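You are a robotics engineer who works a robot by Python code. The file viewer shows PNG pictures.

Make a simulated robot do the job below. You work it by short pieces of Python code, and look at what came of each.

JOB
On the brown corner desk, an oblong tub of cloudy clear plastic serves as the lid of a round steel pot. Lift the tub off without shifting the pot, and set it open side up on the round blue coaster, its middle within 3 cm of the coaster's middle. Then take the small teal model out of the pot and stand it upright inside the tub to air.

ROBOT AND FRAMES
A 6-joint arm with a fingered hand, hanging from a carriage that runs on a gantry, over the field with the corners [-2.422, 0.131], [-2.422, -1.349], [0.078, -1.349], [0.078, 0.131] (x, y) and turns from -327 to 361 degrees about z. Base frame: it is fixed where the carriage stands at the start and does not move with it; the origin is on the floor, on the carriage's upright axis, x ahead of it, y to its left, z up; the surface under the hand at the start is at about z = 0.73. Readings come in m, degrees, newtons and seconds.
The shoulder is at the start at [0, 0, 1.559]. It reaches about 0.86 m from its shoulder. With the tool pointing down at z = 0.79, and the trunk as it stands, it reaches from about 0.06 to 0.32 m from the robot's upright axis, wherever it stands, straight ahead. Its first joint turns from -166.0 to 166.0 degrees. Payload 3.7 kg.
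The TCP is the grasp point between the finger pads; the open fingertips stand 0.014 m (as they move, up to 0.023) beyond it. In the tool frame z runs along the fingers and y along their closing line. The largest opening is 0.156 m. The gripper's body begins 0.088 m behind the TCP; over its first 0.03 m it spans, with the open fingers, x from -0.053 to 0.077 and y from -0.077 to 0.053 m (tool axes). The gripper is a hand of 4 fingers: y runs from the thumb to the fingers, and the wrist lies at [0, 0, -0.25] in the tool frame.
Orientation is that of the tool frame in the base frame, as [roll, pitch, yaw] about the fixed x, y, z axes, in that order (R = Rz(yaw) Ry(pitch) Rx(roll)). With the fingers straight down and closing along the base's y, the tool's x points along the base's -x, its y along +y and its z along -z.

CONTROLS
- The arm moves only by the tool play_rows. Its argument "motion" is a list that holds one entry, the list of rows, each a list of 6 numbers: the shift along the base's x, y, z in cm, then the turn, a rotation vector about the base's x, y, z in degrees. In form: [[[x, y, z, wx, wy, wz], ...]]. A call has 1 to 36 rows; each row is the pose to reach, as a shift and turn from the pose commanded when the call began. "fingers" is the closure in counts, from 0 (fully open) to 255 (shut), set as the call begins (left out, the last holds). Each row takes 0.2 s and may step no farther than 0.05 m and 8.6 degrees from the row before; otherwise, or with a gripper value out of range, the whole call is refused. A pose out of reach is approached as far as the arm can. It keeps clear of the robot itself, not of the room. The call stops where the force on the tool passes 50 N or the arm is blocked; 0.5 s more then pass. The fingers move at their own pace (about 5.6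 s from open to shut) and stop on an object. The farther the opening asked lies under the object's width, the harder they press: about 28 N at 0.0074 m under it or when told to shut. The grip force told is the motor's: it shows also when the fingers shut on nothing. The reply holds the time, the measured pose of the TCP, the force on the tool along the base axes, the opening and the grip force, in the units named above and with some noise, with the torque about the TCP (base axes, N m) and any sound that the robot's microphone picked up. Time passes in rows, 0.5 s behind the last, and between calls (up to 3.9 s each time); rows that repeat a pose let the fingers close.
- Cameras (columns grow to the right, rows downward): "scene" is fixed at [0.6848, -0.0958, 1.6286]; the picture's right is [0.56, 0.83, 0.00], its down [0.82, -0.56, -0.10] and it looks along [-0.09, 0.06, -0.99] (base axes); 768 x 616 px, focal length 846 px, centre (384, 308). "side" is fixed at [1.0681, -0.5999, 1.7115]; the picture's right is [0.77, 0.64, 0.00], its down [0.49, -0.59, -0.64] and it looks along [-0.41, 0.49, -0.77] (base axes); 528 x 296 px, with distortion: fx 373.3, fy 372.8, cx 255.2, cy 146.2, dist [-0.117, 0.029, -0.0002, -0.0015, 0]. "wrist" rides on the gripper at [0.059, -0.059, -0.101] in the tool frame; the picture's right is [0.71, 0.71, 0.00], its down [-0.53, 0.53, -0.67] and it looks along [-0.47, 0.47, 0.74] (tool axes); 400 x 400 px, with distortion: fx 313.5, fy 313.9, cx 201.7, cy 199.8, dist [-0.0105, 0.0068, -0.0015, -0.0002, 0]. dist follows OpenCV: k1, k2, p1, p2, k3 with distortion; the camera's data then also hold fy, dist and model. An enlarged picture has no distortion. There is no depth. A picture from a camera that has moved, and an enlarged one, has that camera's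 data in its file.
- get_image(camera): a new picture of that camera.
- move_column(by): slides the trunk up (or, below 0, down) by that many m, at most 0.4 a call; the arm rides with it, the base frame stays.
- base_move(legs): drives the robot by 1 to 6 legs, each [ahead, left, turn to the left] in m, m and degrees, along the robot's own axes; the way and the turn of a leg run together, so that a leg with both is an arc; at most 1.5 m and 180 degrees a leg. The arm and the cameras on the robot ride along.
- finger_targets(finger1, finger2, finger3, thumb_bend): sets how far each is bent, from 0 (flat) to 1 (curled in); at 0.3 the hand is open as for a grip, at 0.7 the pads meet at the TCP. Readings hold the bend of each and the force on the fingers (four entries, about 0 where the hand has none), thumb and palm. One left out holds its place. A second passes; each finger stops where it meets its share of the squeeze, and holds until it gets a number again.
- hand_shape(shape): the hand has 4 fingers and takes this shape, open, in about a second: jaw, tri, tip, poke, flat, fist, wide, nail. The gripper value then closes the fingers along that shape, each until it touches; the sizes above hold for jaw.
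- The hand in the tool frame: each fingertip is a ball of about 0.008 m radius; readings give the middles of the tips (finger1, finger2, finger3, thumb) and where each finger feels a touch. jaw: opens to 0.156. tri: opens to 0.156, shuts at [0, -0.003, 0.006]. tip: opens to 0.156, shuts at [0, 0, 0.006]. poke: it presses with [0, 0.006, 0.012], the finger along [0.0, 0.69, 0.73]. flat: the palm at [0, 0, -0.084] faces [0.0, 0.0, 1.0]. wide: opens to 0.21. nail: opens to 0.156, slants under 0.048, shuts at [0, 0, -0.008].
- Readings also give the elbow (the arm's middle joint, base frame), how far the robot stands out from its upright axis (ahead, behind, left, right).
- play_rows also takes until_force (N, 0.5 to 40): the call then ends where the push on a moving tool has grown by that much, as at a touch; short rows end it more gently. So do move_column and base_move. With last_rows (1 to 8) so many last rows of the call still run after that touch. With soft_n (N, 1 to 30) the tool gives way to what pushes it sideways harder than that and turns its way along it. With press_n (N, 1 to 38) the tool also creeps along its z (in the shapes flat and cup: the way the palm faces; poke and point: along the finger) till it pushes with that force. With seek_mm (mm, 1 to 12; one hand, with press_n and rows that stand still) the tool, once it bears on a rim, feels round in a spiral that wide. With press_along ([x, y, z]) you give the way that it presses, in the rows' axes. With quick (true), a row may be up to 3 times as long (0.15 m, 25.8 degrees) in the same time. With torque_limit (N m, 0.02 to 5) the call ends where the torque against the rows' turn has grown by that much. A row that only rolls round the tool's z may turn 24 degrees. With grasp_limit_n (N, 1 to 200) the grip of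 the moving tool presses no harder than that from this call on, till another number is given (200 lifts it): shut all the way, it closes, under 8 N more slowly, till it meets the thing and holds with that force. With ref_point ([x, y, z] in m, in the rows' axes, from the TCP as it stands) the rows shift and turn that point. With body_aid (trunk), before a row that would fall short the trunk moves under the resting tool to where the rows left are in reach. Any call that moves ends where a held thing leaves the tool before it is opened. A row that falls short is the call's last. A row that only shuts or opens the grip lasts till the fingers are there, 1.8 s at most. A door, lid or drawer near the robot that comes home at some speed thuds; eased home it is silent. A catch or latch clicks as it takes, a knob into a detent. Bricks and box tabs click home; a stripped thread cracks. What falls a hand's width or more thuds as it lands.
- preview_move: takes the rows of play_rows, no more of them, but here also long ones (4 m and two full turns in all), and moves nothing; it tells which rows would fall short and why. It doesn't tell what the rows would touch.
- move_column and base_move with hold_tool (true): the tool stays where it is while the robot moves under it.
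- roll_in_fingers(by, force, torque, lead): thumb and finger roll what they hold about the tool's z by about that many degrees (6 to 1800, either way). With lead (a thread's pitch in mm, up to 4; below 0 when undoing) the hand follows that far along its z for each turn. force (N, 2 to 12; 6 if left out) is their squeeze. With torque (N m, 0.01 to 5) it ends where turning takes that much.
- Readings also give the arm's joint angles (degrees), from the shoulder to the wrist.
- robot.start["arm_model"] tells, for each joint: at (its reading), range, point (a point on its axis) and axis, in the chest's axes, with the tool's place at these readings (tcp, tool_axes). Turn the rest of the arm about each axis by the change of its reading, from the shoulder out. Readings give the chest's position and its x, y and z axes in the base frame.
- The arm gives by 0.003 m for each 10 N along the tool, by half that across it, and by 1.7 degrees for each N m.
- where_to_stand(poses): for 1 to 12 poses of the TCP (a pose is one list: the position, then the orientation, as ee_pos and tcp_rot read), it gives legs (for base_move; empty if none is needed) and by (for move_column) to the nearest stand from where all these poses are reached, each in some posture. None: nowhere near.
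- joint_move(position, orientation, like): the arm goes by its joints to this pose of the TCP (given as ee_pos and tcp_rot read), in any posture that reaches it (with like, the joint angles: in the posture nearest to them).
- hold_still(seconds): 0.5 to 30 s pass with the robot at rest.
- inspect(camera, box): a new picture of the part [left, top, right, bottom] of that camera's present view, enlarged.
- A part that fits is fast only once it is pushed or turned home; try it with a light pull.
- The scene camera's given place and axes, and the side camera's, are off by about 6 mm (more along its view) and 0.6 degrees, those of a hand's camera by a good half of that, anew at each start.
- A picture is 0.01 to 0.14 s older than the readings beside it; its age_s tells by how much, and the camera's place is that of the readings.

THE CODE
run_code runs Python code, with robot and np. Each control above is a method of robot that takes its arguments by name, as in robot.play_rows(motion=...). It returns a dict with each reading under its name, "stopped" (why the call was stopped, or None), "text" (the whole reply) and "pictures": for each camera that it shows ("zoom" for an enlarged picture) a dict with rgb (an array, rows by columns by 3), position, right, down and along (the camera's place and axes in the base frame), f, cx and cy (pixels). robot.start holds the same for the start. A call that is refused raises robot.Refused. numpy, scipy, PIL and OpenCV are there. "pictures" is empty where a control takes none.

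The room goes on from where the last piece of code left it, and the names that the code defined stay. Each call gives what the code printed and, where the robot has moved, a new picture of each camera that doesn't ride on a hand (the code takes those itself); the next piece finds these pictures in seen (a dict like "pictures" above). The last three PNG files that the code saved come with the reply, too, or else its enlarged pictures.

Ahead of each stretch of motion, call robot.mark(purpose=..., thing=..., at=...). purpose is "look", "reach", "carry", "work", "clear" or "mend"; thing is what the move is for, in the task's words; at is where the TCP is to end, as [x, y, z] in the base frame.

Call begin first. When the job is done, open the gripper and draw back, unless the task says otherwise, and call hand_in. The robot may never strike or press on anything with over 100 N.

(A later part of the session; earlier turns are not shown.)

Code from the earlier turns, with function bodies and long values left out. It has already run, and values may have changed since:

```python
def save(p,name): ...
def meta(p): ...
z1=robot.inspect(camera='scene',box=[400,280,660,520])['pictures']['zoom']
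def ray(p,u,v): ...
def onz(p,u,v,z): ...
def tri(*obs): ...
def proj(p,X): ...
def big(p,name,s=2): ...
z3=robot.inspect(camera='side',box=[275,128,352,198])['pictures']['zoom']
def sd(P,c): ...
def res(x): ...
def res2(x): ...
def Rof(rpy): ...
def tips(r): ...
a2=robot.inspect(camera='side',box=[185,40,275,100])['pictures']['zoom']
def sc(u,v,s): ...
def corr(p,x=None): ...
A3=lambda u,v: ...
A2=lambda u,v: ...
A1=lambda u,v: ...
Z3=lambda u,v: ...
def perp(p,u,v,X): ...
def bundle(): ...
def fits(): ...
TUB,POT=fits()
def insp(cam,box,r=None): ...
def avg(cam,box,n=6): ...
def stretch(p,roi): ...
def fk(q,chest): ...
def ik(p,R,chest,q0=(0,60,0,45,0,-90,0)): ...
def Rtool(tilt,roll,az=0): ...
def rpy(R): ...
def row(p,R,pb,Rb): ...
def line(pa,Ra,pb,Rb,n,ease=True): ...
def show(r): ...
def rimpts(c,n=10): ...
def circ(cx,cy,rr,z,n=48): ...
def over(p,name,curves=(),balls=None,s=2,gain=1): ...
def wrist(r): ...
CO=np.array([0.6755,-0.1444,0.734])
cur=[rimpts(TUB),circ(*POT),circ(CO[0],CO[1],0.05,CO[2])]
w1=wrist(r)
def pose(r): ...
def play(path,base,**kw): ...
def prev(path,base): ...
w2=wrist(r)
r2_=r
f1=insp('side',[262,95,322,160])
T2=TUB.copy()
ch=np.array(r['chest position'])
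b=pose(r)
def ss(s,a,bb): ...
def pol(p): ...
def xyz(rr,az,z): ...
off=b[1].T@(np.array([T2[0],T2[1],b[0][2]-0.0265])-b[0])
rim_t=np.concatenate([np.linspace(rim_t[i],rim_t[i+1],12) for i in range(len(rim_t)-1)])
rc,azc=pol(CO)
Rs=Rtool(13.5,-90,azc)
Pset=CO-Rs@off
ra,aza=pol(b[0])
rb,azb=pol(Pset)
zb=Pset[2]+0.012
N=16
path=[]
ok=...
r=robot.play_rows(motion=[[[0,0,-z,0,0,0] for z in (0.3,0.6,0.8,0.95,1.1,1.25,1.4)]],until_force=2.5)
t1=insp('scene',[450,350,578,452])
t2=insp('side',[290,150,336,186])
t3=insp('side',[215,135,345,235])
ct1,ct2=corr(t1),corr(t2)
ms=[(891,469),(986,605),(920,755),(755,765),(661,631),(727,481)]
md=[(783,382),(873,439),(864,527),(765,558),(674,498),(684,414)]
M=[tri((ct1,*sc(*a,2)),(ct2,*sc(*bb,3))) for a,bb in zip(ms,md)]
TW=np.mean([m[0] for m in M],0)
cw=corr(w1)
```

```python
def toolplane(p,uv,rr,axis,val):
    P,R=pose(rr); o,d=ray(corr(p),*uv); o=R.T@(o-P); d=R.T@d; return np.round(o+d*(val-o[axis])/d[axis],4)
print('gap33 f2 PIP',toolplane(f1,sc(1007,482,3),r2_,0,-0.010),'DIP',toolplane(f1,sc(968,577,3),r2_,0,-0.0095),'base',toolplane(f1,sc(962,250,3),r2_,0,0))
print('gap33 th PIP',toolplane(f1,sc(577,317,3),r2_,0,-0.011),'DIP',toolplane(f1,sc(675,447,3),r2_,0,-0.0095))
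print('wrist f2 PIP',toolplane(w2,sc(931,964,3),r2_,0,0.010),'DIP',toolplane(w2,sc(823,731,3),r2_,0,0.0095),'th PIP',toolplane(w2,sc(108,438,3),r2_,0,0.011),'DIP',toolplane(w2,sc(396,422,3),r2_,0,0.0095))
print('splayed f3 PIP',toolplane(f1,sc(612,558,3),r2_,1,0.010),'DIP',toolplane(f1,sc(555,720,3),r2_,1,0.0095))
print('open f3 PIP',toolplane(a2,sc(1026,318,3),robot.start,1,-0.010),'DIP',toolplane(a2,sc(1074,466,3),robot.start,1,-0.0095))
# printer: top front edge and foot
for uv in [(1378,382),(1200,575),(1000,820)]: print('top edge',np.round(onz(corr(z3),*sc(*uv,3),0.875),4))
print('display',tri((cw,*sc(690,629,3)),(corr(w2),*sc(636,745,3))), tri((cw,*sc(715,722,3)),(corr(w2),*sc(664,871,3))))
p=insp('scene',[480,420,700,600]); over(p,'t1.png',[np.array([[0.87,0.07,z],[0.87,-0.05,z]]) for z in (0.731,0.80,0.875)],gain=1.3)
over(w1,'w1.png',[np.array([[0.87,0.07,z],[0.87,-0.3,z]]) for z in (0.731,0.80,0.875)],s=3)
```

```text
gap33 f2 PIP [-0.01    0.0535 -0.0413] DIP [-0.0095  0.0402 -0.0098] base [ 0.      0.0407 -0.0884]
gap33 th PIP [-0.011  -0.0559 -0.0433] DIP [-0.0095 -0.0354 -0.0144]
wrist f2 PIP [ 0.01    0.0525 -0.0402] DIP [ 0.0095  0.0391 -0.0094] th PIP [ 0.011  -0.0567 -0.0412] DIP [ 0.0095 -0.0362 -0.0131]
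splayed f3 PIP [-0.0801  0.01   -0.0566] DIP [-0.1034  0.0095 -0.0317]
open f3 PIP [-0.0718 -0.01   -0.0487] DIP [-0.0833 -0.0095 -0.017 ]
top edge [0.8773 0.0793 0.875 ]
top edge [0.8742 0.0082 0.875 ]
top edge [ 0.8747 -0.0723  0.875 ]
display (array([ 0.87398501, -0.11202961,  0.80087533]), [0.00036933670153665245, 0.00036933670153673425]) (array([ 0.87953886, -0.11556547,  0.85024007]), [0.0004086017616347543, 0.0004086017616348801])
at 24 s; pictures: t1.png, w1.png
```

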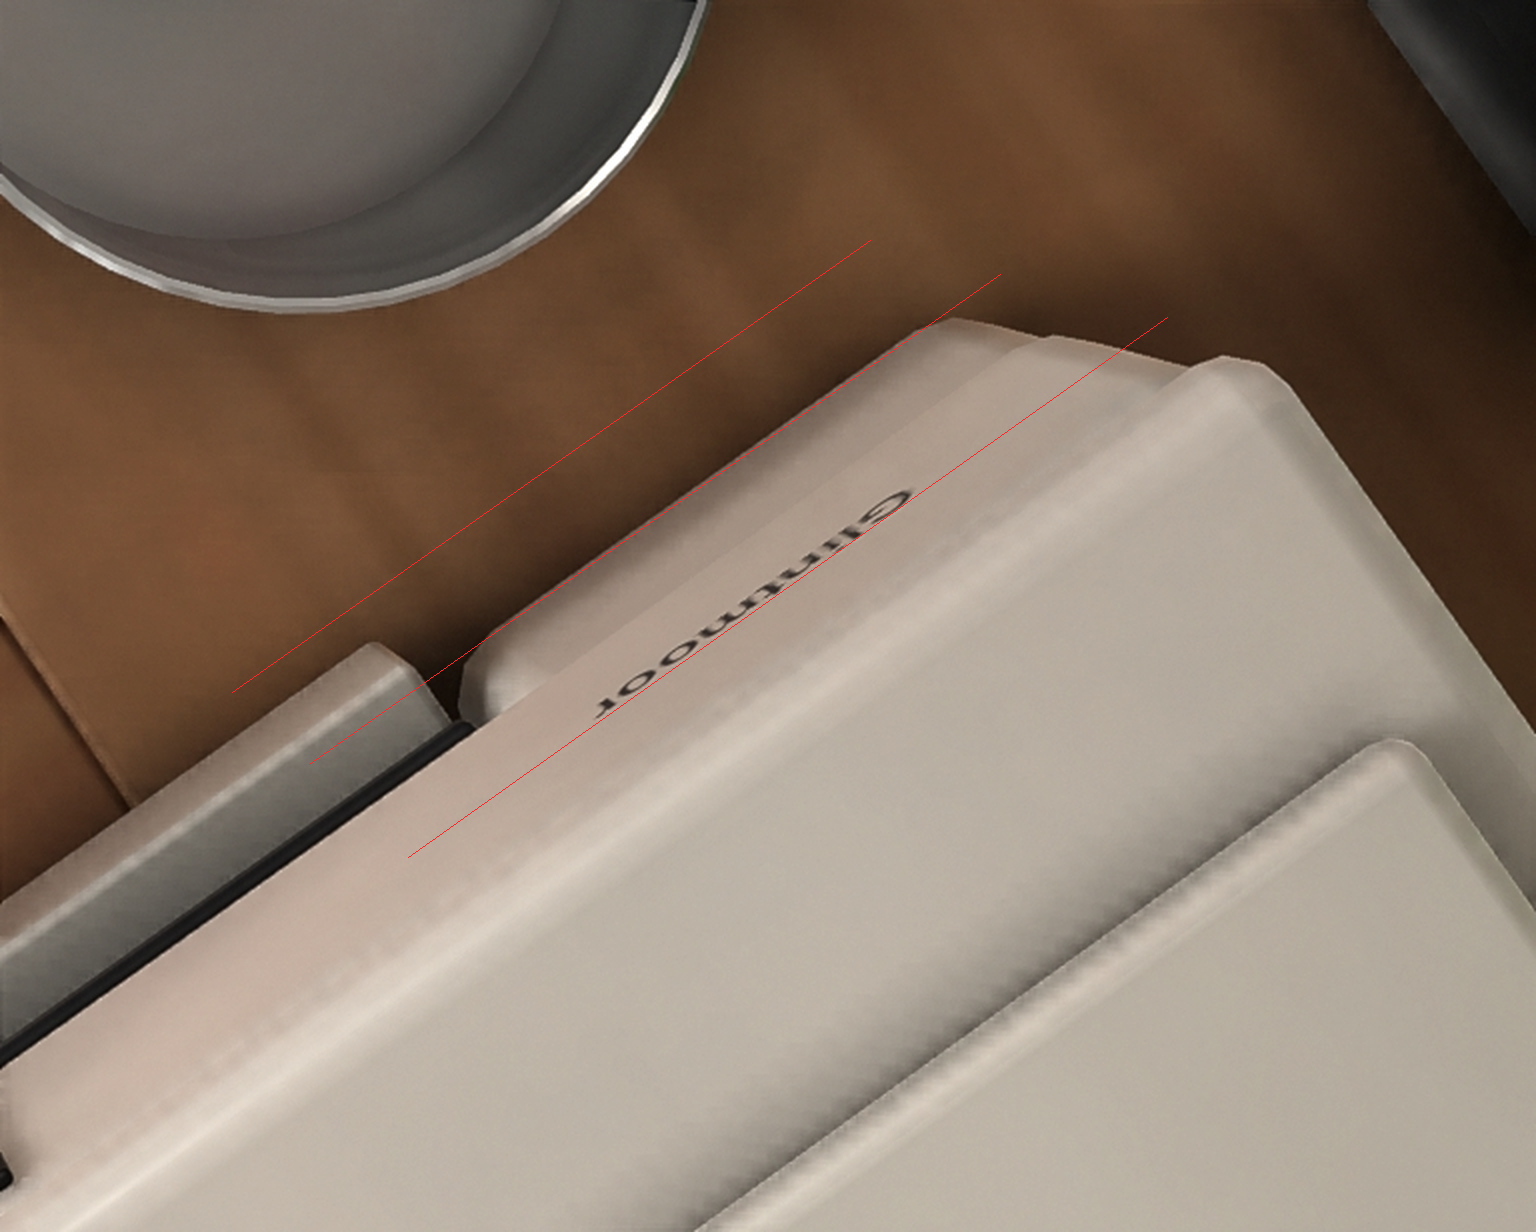

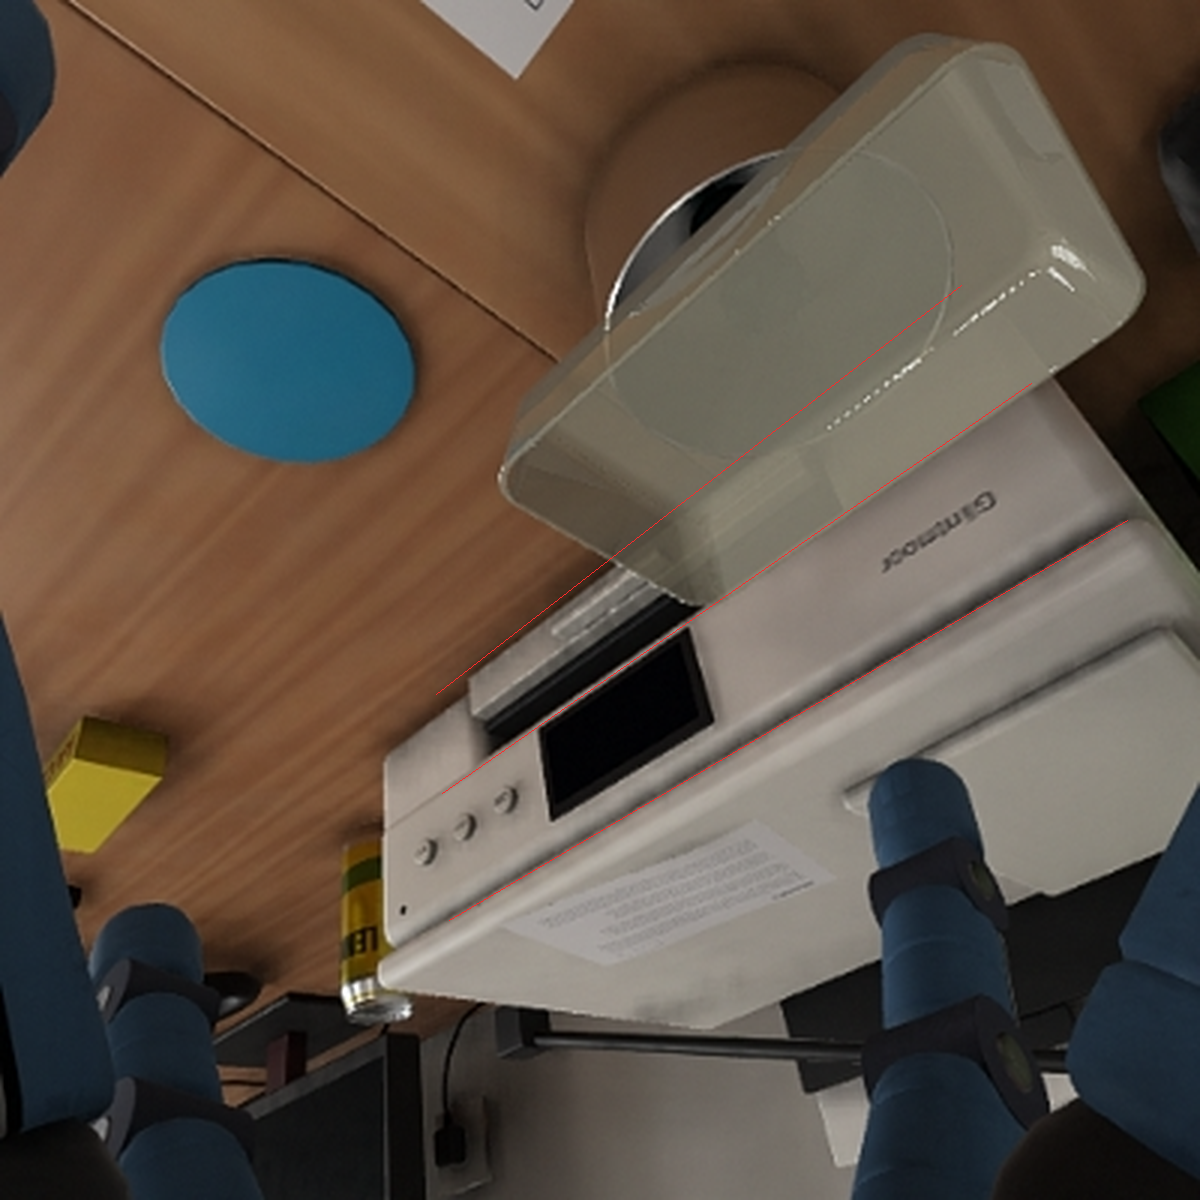

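```python
ch=np.array(r['chest position']); b=pose(r)
R2=Rtool(23,0,0); C2=np.array([0.7672,0.0200,0.7780]); G2=C2-0.006*R2[:,2]; pre2=G2-0.055*R2[:,2]; print(G2,pre2,ik(G2,R2,ch,(0,60,0,45,0,-80,-90)))
def chain(pts2,d): 
    P=np.array([[a*d[0],a*d[1],z] for a,z in pts2]); return np.concatenate([np.linspace(P[i],P[i+1],10) for i in range(len(P)-1)])
pinch=[(0.04,-0.088),(0.0565,-0.042),(0.044,-0.011),(0.030,0.006)]; splay=[(0.04,-0.088),(0.08,-0.0566),(0.1034,-0.0317),(0.115,-0.011)]; half=[(0.04,-0.088),(0.074,-0.05),(0.088,-0.02),(0.093,0.003)]
H=np.concatenate([chain(pinch,(0,1)),chain(pinch,(0,-1)),chain(splay,(1,0)),chain(splay,(-1,0))])
H2=np.concatenate([chain(pinch,(0,1)),chain(pinch,(0,-1)),chain(splay,(1,0)),chain(half,(-1,0))])
T4=TUB.copy(); T4[:2]=CO[:2]; T4[2]=np.radians(-15.3); T4[6]=0.773
rr_=rimpts(T4); RIM=np.concatenate([np.linspace(rr_[i],rr_[i+1],40) for i in range(len(rr_)-1)]); PR=circ(*POT,n=240)
from scipy.spatial.distance import cdist
def clear(p,R,H=H):
    W=p+H@R.T; return np.round([cdist(W,RIM).min()-0.0105,cdist(W,PR).min()-0.0105,0.876-W[:,0].max()-0.009,W[:,2].min()-0.009-0.7306],4)
print('at grasp',clear(G2,R2,H2))
ra,aza=pol(b[0]); rb,azb=pol(pre2); N=20; path=[]; ok=True
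for i in range(1,N+1):
    s=i/N; az=aza+(azb-aza)*ss(s,0.22,1)
    z=b[0][2]+0.046*ss(s,0,0.25)+0.040*ss(s,0.15,0.62)+(pre2[2]-b[0][2]-0.086)*ss(s,0.68,1)
    u=np.clip((s-0.15)/0.85,0,1)
    p=xyz(ra-0.004*ss(s,0,0.15)+(rb-ra+0.004)*ss(s,0.12,1),az,z); R=Rtool(13.5+9.5*ss(s,0.3,1),-90+90*(0.35*u+0.65*ss(u,0,1)),az-azb*s); path.append((p,R))
    q,e=ik(p,R,ch,(-az,60,0,45,0,-100,-90*s)); c=clear(p,R); print(i,np.round(p,3),c,q,e); ok&=e<0.5 and c.min()>0.003
print(ok,prev(path,b))
robot.mark(purpose='clear',thing='oblong tub of cloudy clear plastic',at=[float(a) for a in b[0]])
r=robot.play_rows(motion=[[[0]*6]],fingers=183); show(r)
if ok and max(r['finger forces'])<0.6 and r['finger_gap']>0.03:
    robot.mark(purpose='reach',thing='small teal model',at=[float(a) for a in G2])
    r=play(path,(b[0]-[0,0,0.001],b[1])); show(r)
cur3=[rimpts(T4),circ(*POT),circ(CO[0],CO[1],0.05,CO[2]),circ(C2[0],C2[1],0.016,0.7835)]
b2=insp('side',[215,125,345,235]); over(b2,'b2.png',cur3,tips(r),3)
b1=insp('scene',[200,270,680,530]); over(b1,'b1.png',cur3,tips(r),2)
w6=wrist(r); over(w6,'w2.png',cur3,tips(r),3,1.3)
```

```text
[0.76485561 0.02       0.78352303] [0.7433654 0.02      0.8341508] (array([  0.2,  64.5,   0. ,  34.4,  -0.2, -75.8, -89.9]), 0.0)
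at grasp [0.0378 0.002  0.0154 0.0091]
1 [ 0.621 -0.13   0.764] [0.0111 0.0561 0.2024 0.0115] [  15.5   43.6    0.    77.3    0.  -107.4   -0. ] 0.0
2 [ 0.619 -0.129  0.775] [0.0164 0.0544 0.2043 0.023 ] [  15.5   44.2    0.    78.9    0.  -109.5   -0. ] 0.0
3 [ 0.619 -0.129  0.789] [0.0162 0.0536 0.2049 0.0366] [  15.5   45.2    0.    80.     0.  -111.7   -0. ] 0.0
4 [ 0.621 -0.129  0.802] [0.0185 0.057  0.2023 0.0492] [  15.5   46.6    0.    80.     0.  -113.1   -2.5] 0.0
5 [ 0.624 -0.13   0.81 ] [0.0211 0.061  0.1978 0.0575] [  15.5   47.9    0.    79.1    0.  -113.6   -6. ] 0.0
6 [ 0.63  -0.127  0.815] [0.0222 0.0641 0.1913 0.0625] [  15.1   49.2    0.    77.5    0.  -113.3  -10.4] 0.0
7 [ 0.638 -0.122  0.821] [0.0255 0.0674 0.1833 0.0685] [  14.4   50.7    0.    75.7    0.  -112.8  -15.7] 0.0
8 [ 0.648 -0.115  0.827] [0.031  0.0711 0.1748 0.0749] [  13.4   52.2    0.    73.8    0.  -112.   -21.5] 0.0
9 [ 0.658 -0.105  0.833] [0.0383 0.075  0.1663 0.0812] [  12.3   53.7    0.    71.9    0.  -110.9  -27.9] 0.0
10 [ 0.669 -0.094  0.839] [0.0466 0.0631 0.1567 0.0868] [  11.    55.     0.    69.9    0.1 -109.5  -34.7] 0.0
11 [ 0.681 -0.08   0.843] [0.0549 0.0506 0.1314 0.0911] [   9.6   56.2    0.    67.9    0.1 -107.9  -41.6] 0.0
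12 [ 0.692 -0.066  0.845] [0.0619 0.0407 0.1075 0.0904] [   8.1   57.2    0.    65.8    0.1 -105.9  -48.6] 0.0
13 [ 0.703 -0.051  0.845] [0.0556 0.0352 0.0859 0.0864] [   6.6   58.     0.    63.8    0.1 -103.6  -55.6] 0.0
14 [ 0.713 -0.036  0.845] [0.052  0.0361 0.0672 0.0823] [   5.2   58.7    0.    61.9    0.1 -101.4  -62.4] 0.0
15 [ 0.721 -0.022  0.844] [0.0512 0.034  0.052  0.0776] [  3.8  59.3   0.   60.1   0.2 -99.1 -68.8] 0.0
16 [ 0.729 -0.009  0.842] [0.0531 0.0252 0.0402 0.0725] [  2.6  59.7   0.   58.4   0.2 -96.9 -74.7] 0.0
17 [0.735 0.003 0.839] [0.0569 0.0219 0.0317 0.0676] [  1.6  59.9   0.   56.9   0.3 -95.  -80. ] 0.0
18 [0.74  0.012 0.837] [0.0612 0.0233 0.0261 0.0636] [  0.8  60.1   0.   55.7   0.4 -93.4 -84.5] 0.0
19 [0.742 0.018 0.835] [0.0614 0.0261 0.023  0.0608] [  0.2  60.2   0.   55.    0.5 -92.3 -88.2] 0.0
20 [0.743 0.02  0.834] [0.058  0.0278 0.0221 0.0597] [  0.1  60.2   0.   54.7   0.6 -91.9 -90.7] 0.0
every row is in reach
fingertips at the last pose, as now bent (base frame): [[0.64, 0.021, 0.796], [0.745, 0.025, 0.827], [0.841, 0.02, 0.879], [0.745, 0.013, 0.828]]
True True
{'stopped': None, 't': 26.0, 'ee_pos': [0.6218, -0.1293, 0.7575], 'tcp_rot': [166.5, -0.1, 74.8], 'contact_force': [0.1, -0.4, -1.2], 'moment': [-0.01, 0.0, 0.0], 'finger_gap': 0.043, 'grip_force': 0.0, 'bend': [0.03, 0.59, 0.05, 0.59], 'finger forces': [0.1, 0.1, 0.1, 0.0, 0.0, 0.0], 'fingertips': [[0.1136, -0.0001, -0.011], [0.0, 0.0291, 0.0071], [-0.1143, -0.0003, -0.0112], [-0.0001, -0.0295, 0.0059]], 'joint angles': [15.5, 43.4, 0.0, 76.3, 0.7, -106.3, -0.8], 'robot x, y, heading': [0.08, 0.0218, 0.2], 'chest position': [0.0779, 0.0214, 1.1225]}
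{'stopped': None, 't': 30.4, 'ee_pos': [0.744, 0.0194, 0.8318], 'tcp_rot': [-179.9, 23.0, -180.0], 'contact_force': [0.0, -0.1, -0.3], 'moment': [0.03, 0.0, 0.03], 'finger_gap': 0.043, 'grip_force': 0.0, 'bend': [0.0, 0.59, 0.04, 0.59], 'finger forces': [0.0, 0.0, 0.0, 0.0, 0.0, 0.0], 'fingertips': [[0.115, -0.0001, -0.012], [0.0, 0.0291, 0.0071], [-0.1143, -0.0003, -0.0112], [-0.0001, -0.0295, 0.0059]], 'joint angles': [0.2, 60.5, 0.0, 53.9, -0.7, -91.4, -89.5], 'robot x, y, heading': [0.08, 0.0218, 0.2], 'chest position': [0.0779, 0.0213, 1.1225]}
at 30 s; pictures: scene, side, b2.png, b1.png, w2.png
```

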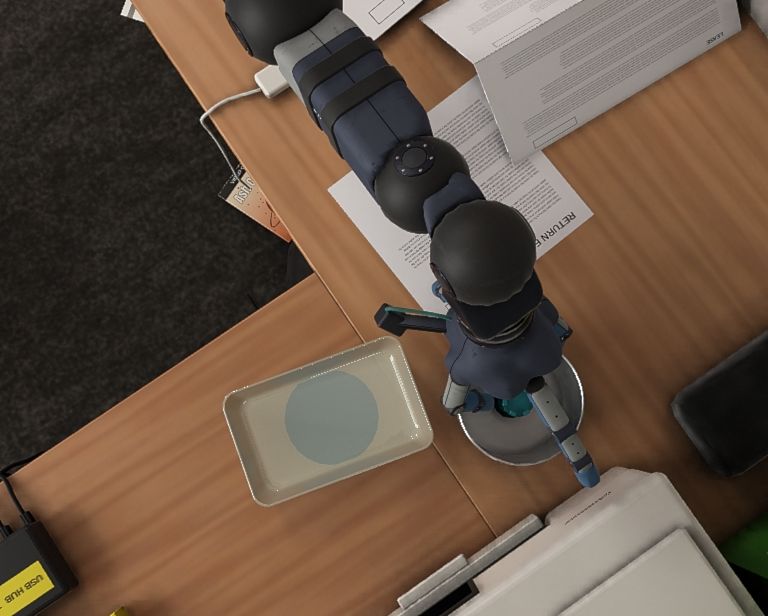

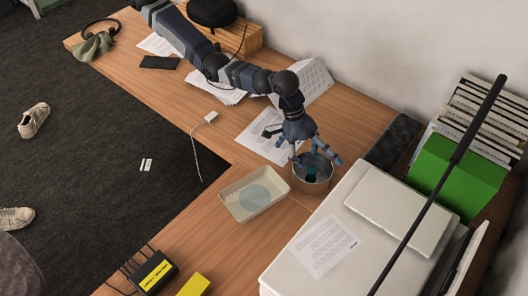

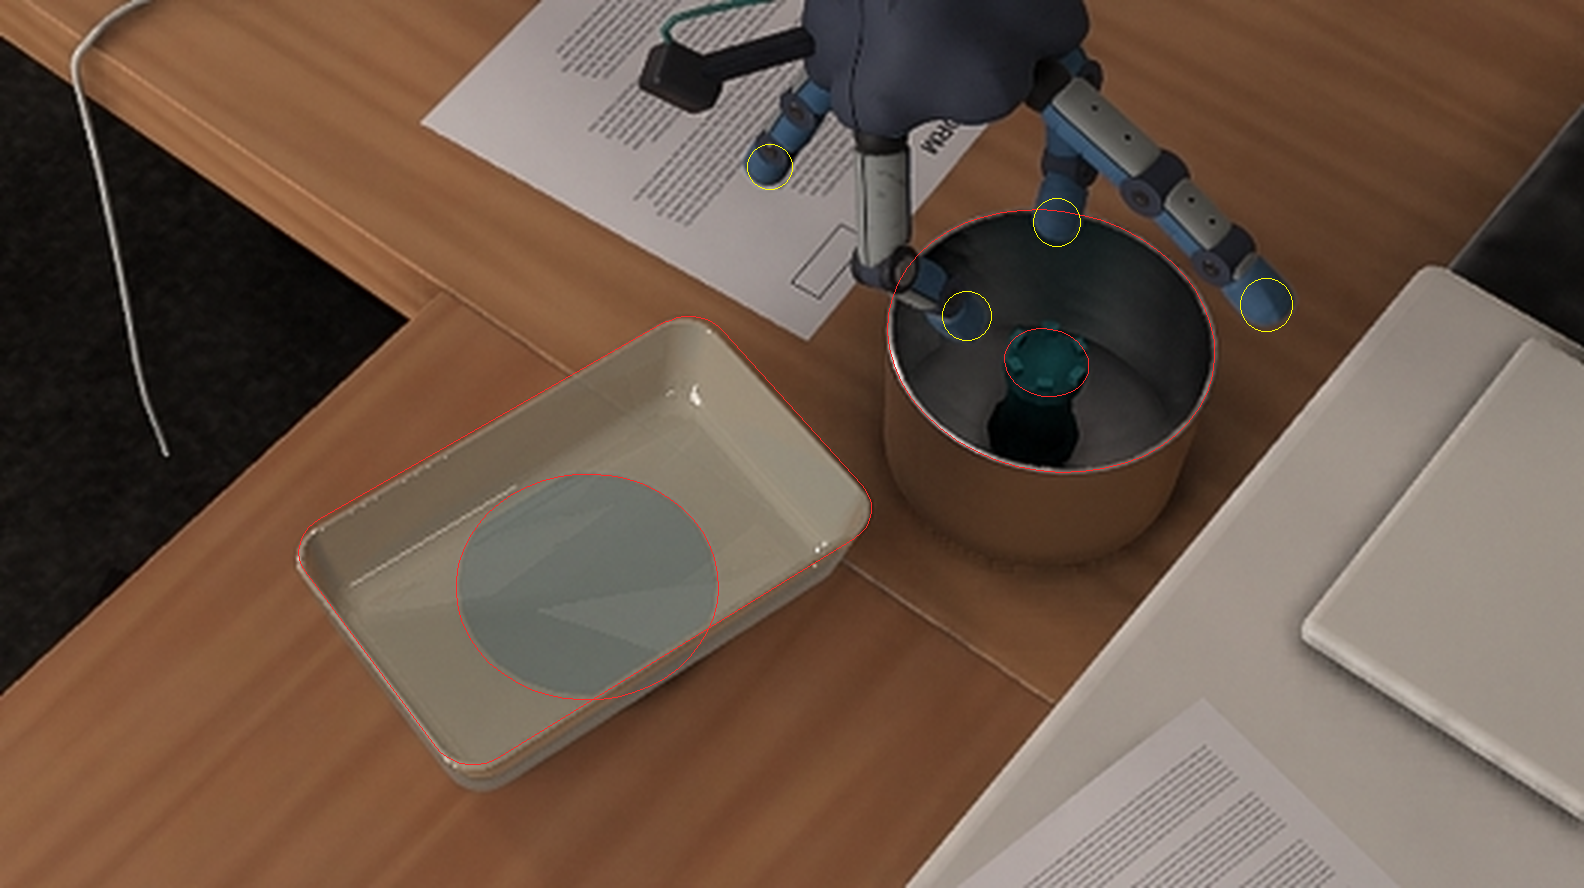

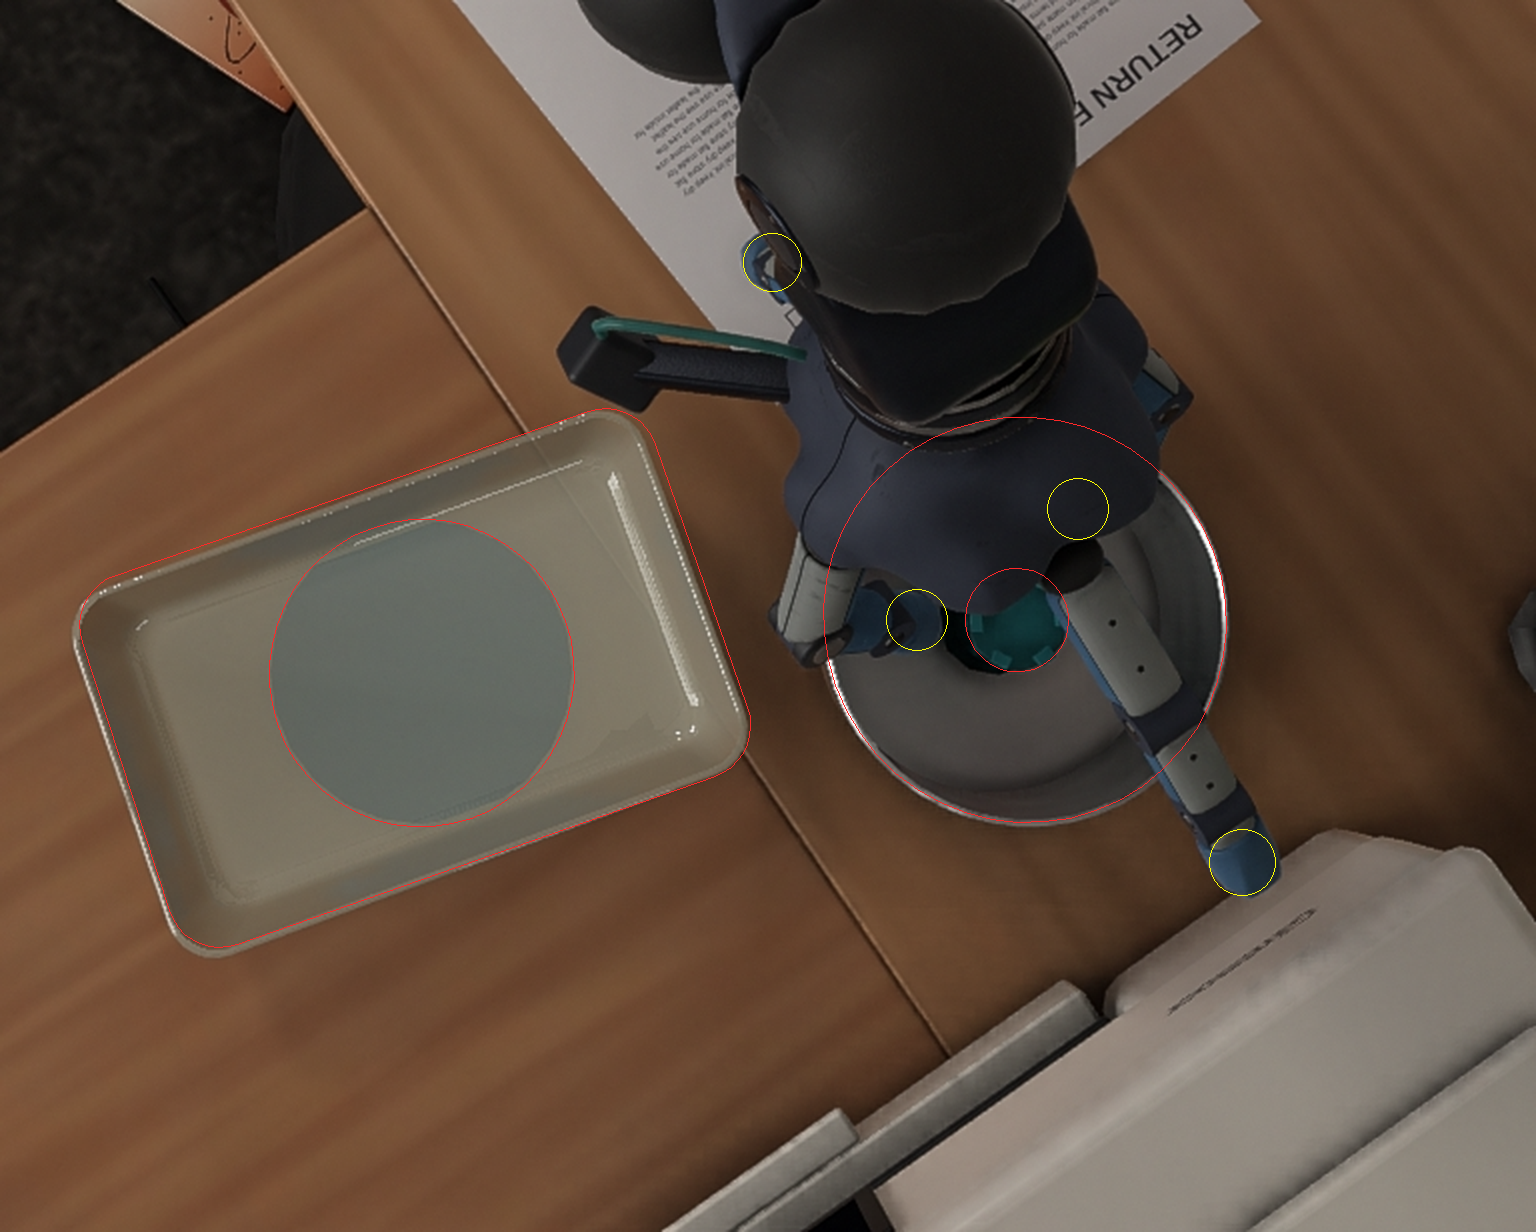

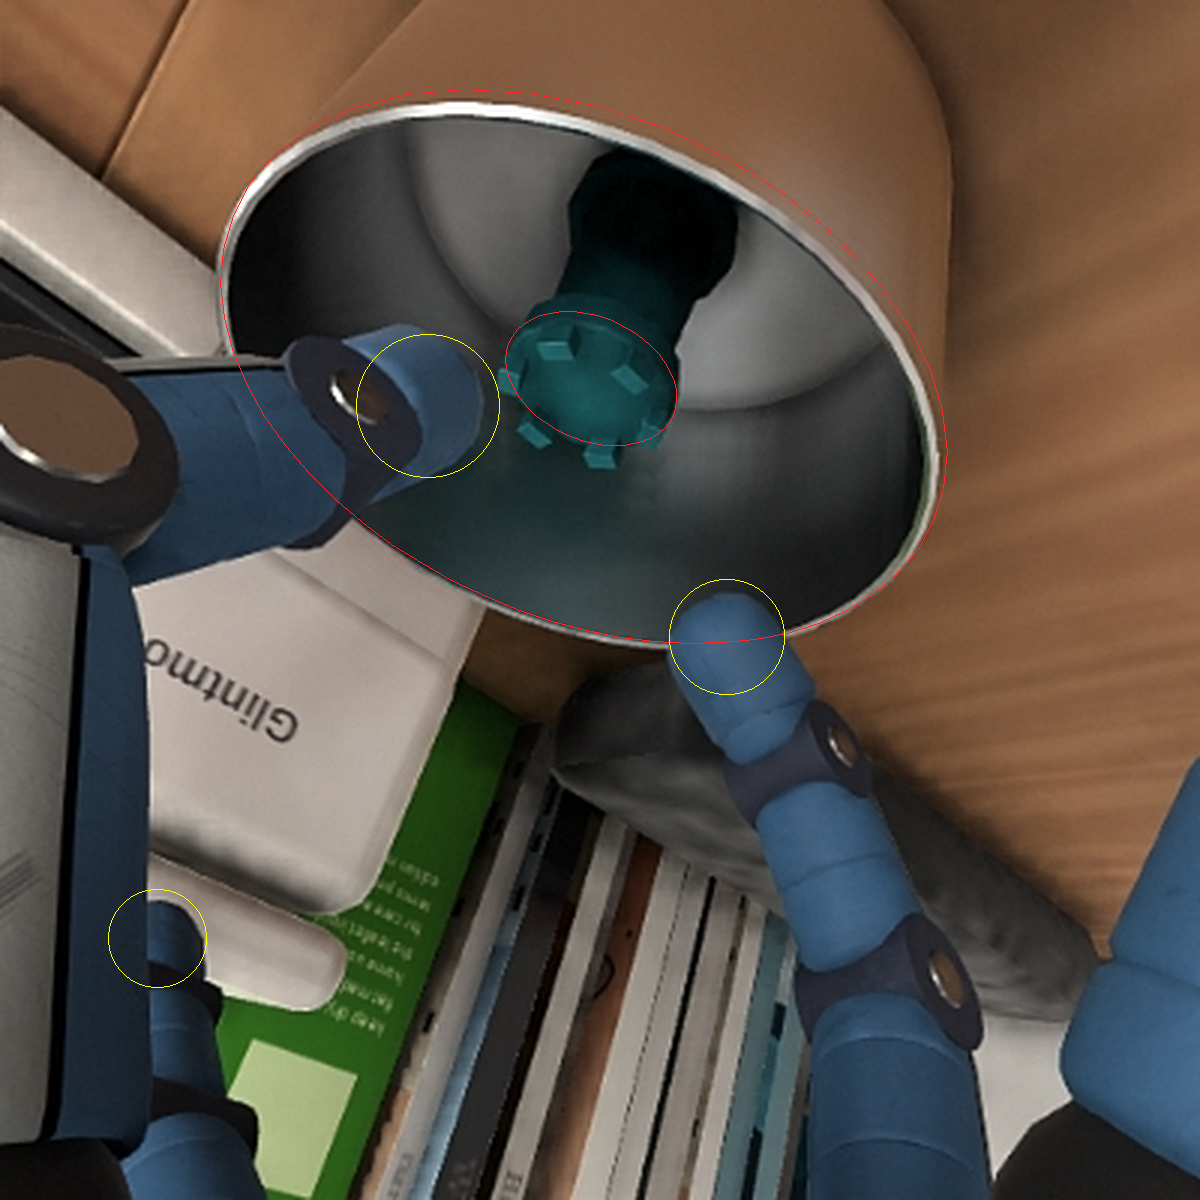

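```python
r=robot.finger_targets(finger3=0.24); show(r)
b=pose(r); ft=np.array(r['fingertips']); W=G2+ft@R2.T; print(np.round(W,4))
if W[2,0]<0.859 and W[0,2]>0.744 and 0.040<r['finger_gap']<0.047:
    path=line(*b,G2+[-0.0003,0,0],b[1],8)
    if prev(path,b):
        r=play(path,b,until_force=4,grasp_limit_n=12); show(r); print(np.round(tips(r),4))
b2=insp('side',[275,135,345,195]); over(b2,'b2.png',cur3,tips(r),3,1.5)
b1=insp('scene',[420,320,640,510]); over(b1,'b1.png',cur3,tips(r),2,1.3)
w7=wrist(r); over(w7,'w2.png',cur3,tips(r),3,1.3)
```

```text
{'stopped': None, 't': 31.3, 'ee_pos': [0.7437, 0.0199, 0.8316], 'tcp_rot': [-180.0, 23.0, 179.9], 'contact_force': [0.4, -0.4, -1.1], 'moment': [-0.01, 0.0, -0.01], 'finger_gap': 0.1052, 'grip_force': 0.0, 'bend': [0.0, 0.59, 0.23, 0.59], 'finger forces': [0.1, 0.0, 0.0, 0.0, 0.0, 0.0], 'fingertips': [[0.115, -0.0001, -0.012], [0.0, 0.0291, 0.0071], [-0.0943, 0.0, 0.0017], [-0.0001, -0.0295, 0.0059]], 'joint angles': [0.2, 60.4, 0.0, 54.0, -0.4, -91.4, -89.7], 'robot x, y, heading': [0.08, 0.0218, 0.2], 'chest position': [0.0779, 0.0214, 1.1225]}
[[ 0.6543  0.0199  0.7496]
 [ 0.7676  0.0491  0.777 ]
 [ 0.8523  0.02    0.8188]
 [ 0.7673 -0.0095  0.7781]]
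at 31 s; pictures: scene, side, b2.png, b1.png, w2.png
```

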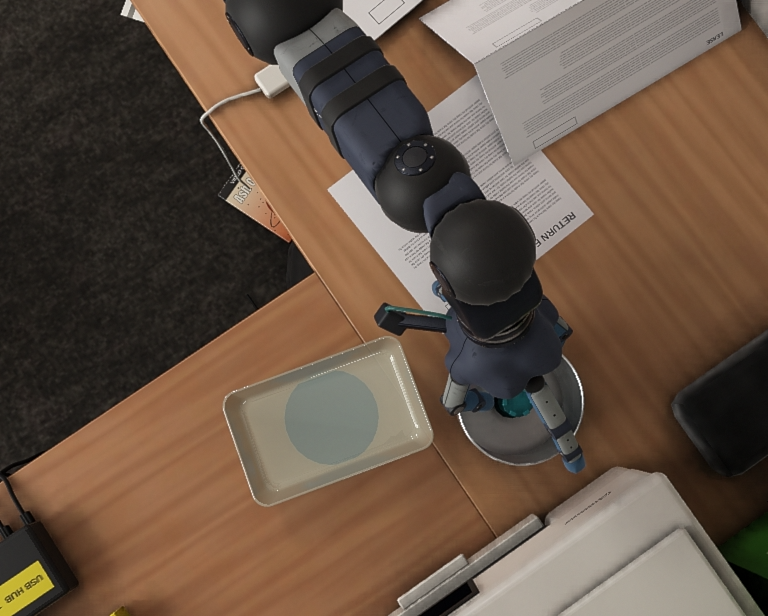

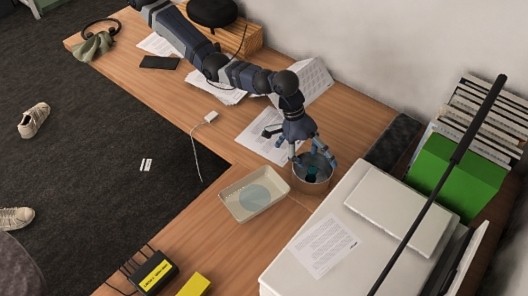

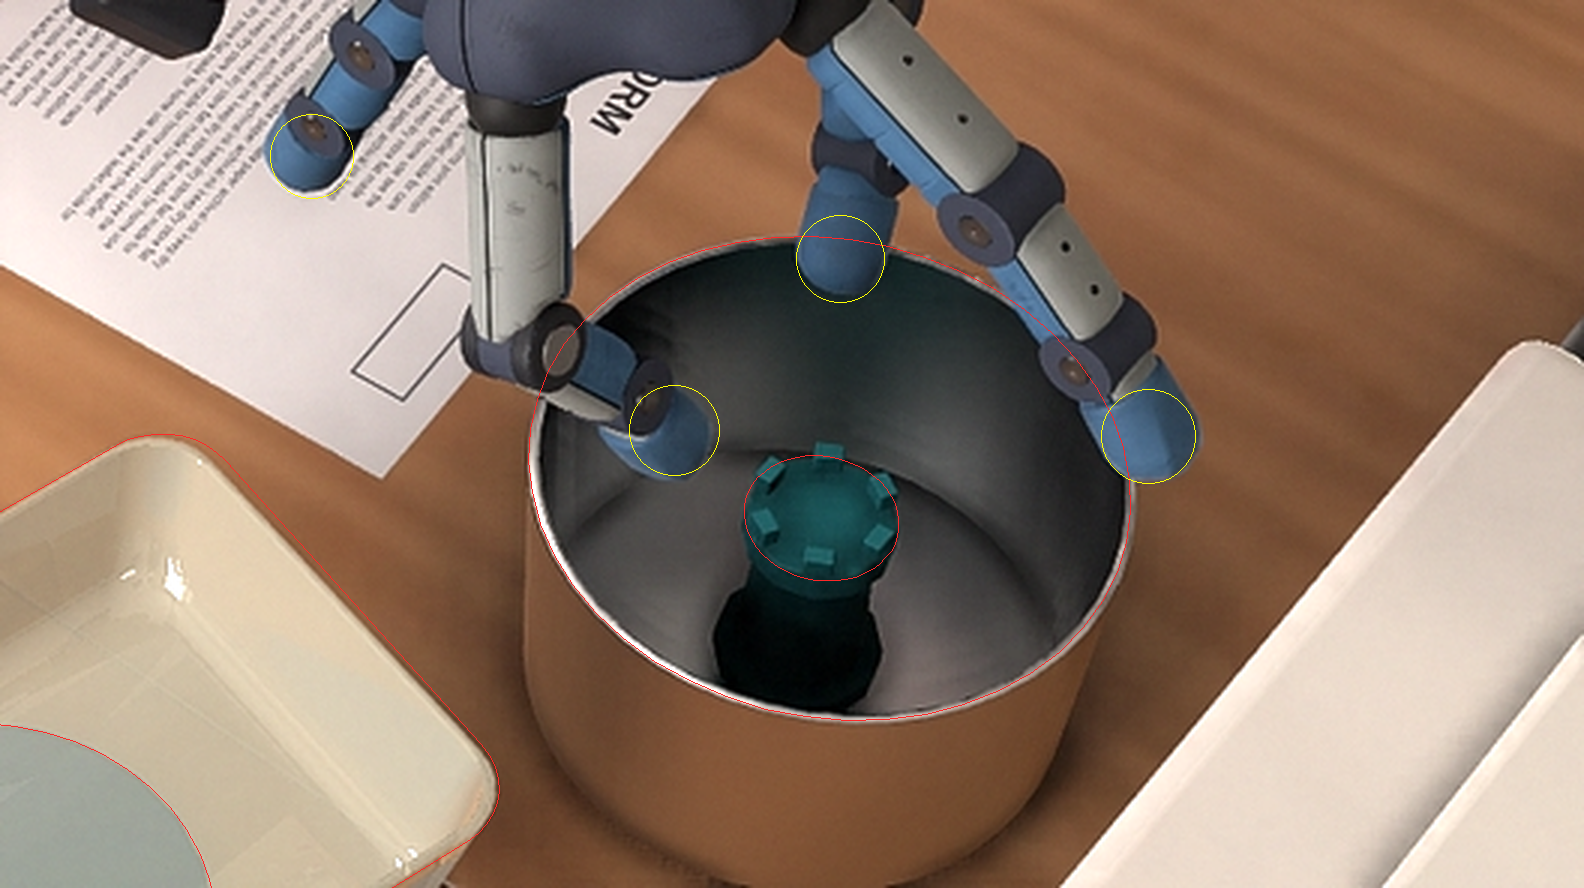

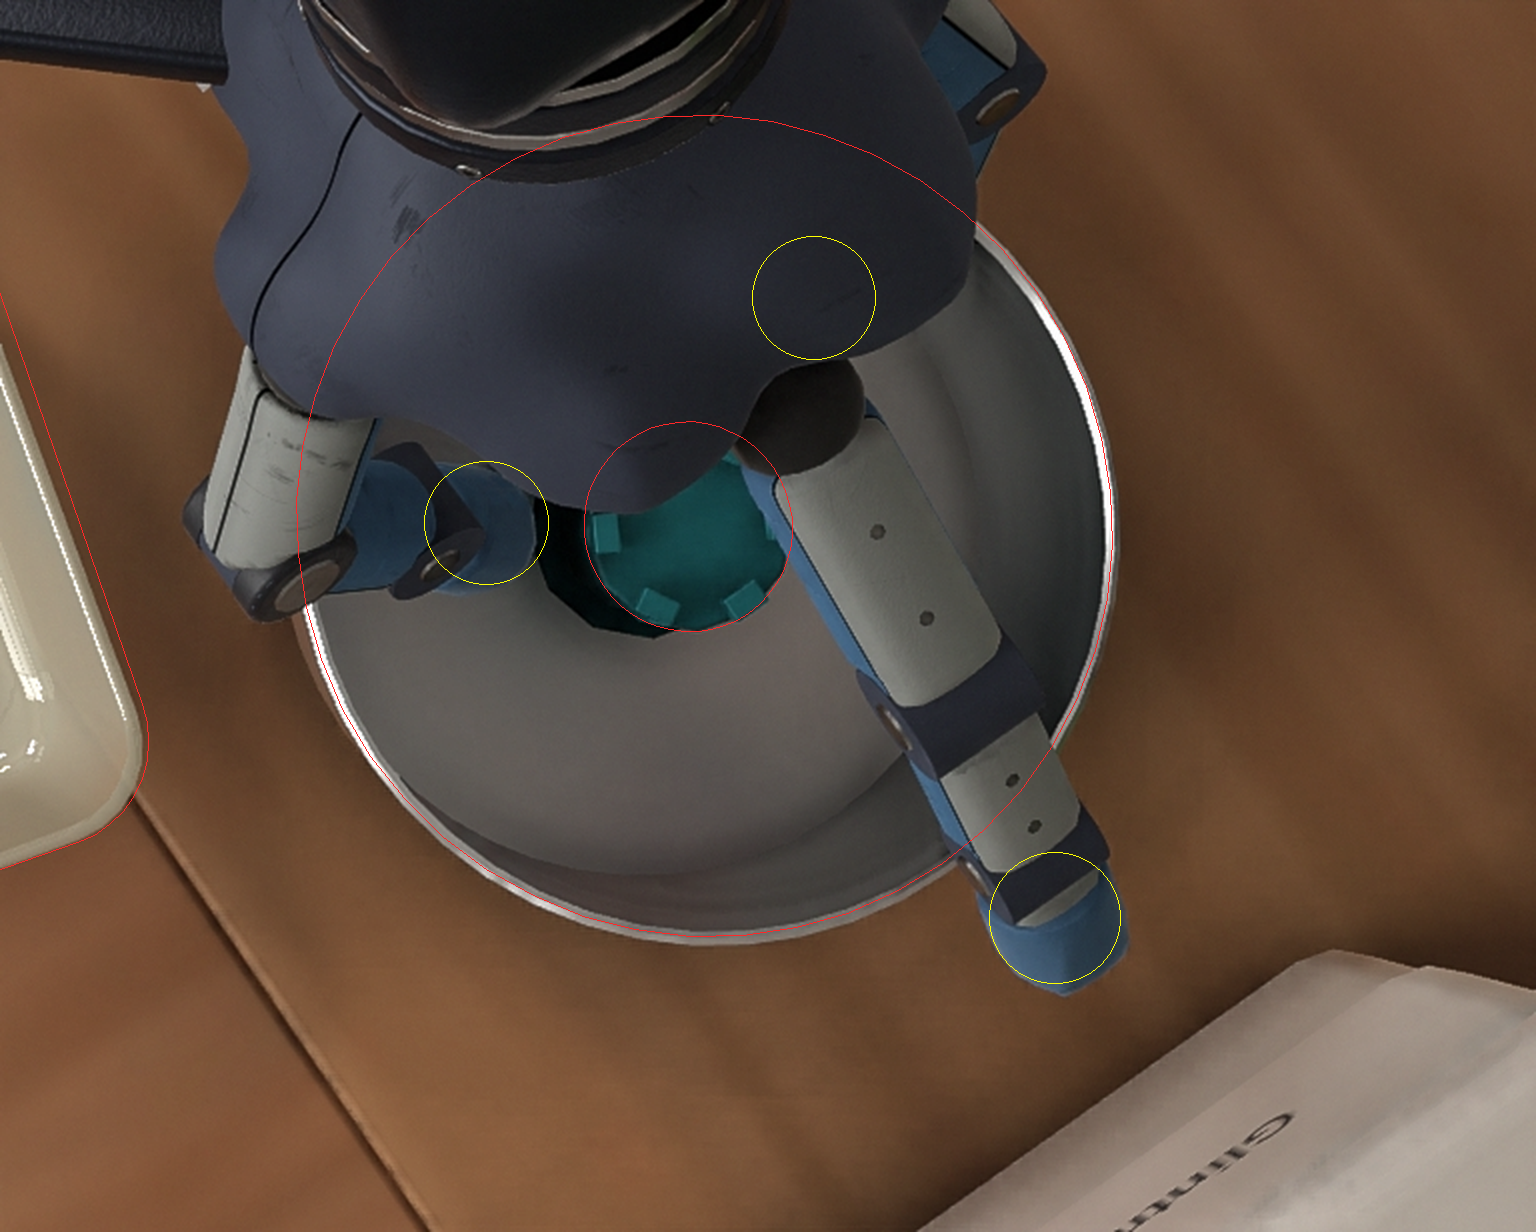

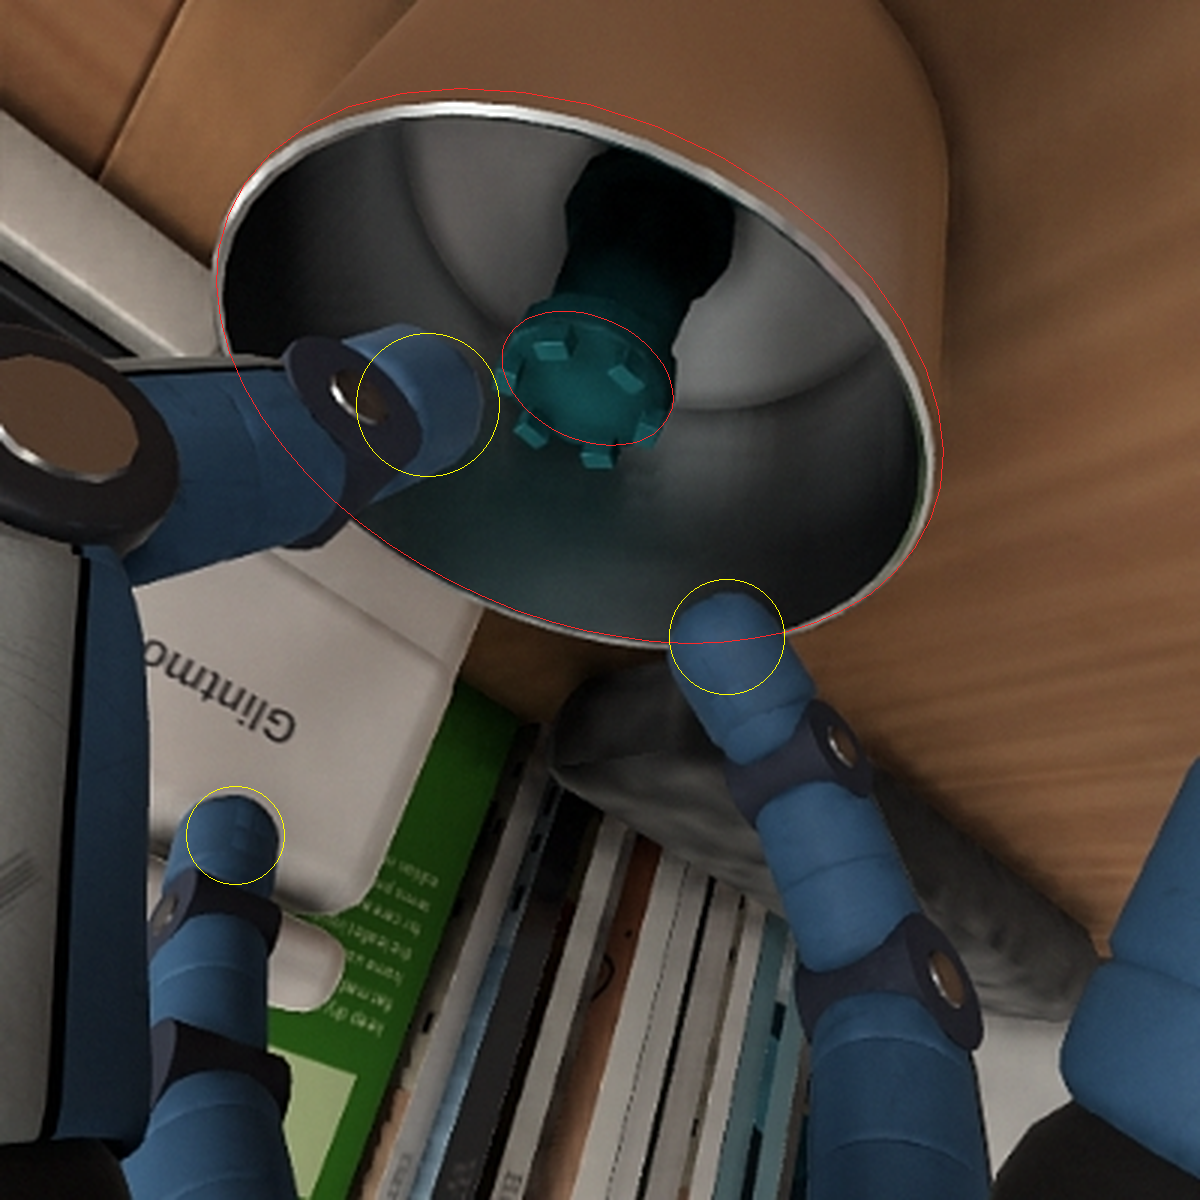

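```python
b=pose(r); path=line(*b,G2+[-0.0004,0.0002,0],b[1],8)
if prev(path,b):
    r=play(path,b,until_force=4,grasp_limit_n=12); show(r); print(np.round(tips(r),4))
b2=insp('side',[275,135,345,195]); over(b2,'b2.png',cur3,tips(r),3,1.5)
b1=insp('scene',[420,320,640,510]); over(b1,'b1.png',cur3,tips(r),2,1.3)
w7=wrist(r); over(w7,'w2.png',cur3,tips(r),3,1.3)
```

```text
every row is in reach
fingertips at the last pose, as now bent (base frame): [[0.653, 0.021, 0.752], [0.767, 0.05, 0.779], [0.851, 0.021, 0.82], [0.766, -0.009, 0.78]]
{'stopped': None, 't': 33.9, 'ee_pos': [0.7642, 0.02, 0.7854], 'tcp_rot': [-180.0, 23.0, 179.9], 'contact_force': [0.7, 0.4, 0.8], 'moment': [0.03, -0.01, -0.01], 'finger_gap': 0.1052, 'grip_force': 0.5, 'bend': [0.0, 0.59, 0.24, 0.59], 'finger forces': [0.1, 0.4, 0.1, 0.1, 0.0, 0.1], 'fingertips': [[0.115, -0.0001, -0.012], [-0.0003, 0.0284, 0.0056], [-0.0943, 0.0, 0.0017], [-0.0001, -0.0295, 0.0059]], 'joint angles': [0.1, 64.6, 0.0, 34.5, 0.1, -76.1, -90.1], 'robot x, y, heading': [0.08, 0.0218, 0.2], 'chest position': [0.078, 0.0213, 1.1225]}
[[ 0.6537  0.0201  0.7515]
 [ 0.7667  0.0484  0.7804]
 [ 0.8517  0.0198  0.8207]
 [ 0.7665 -0.0095  0.78  ]]
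at 34 s; pictures: scene, side, b2.png, b1.png, w2.png
```

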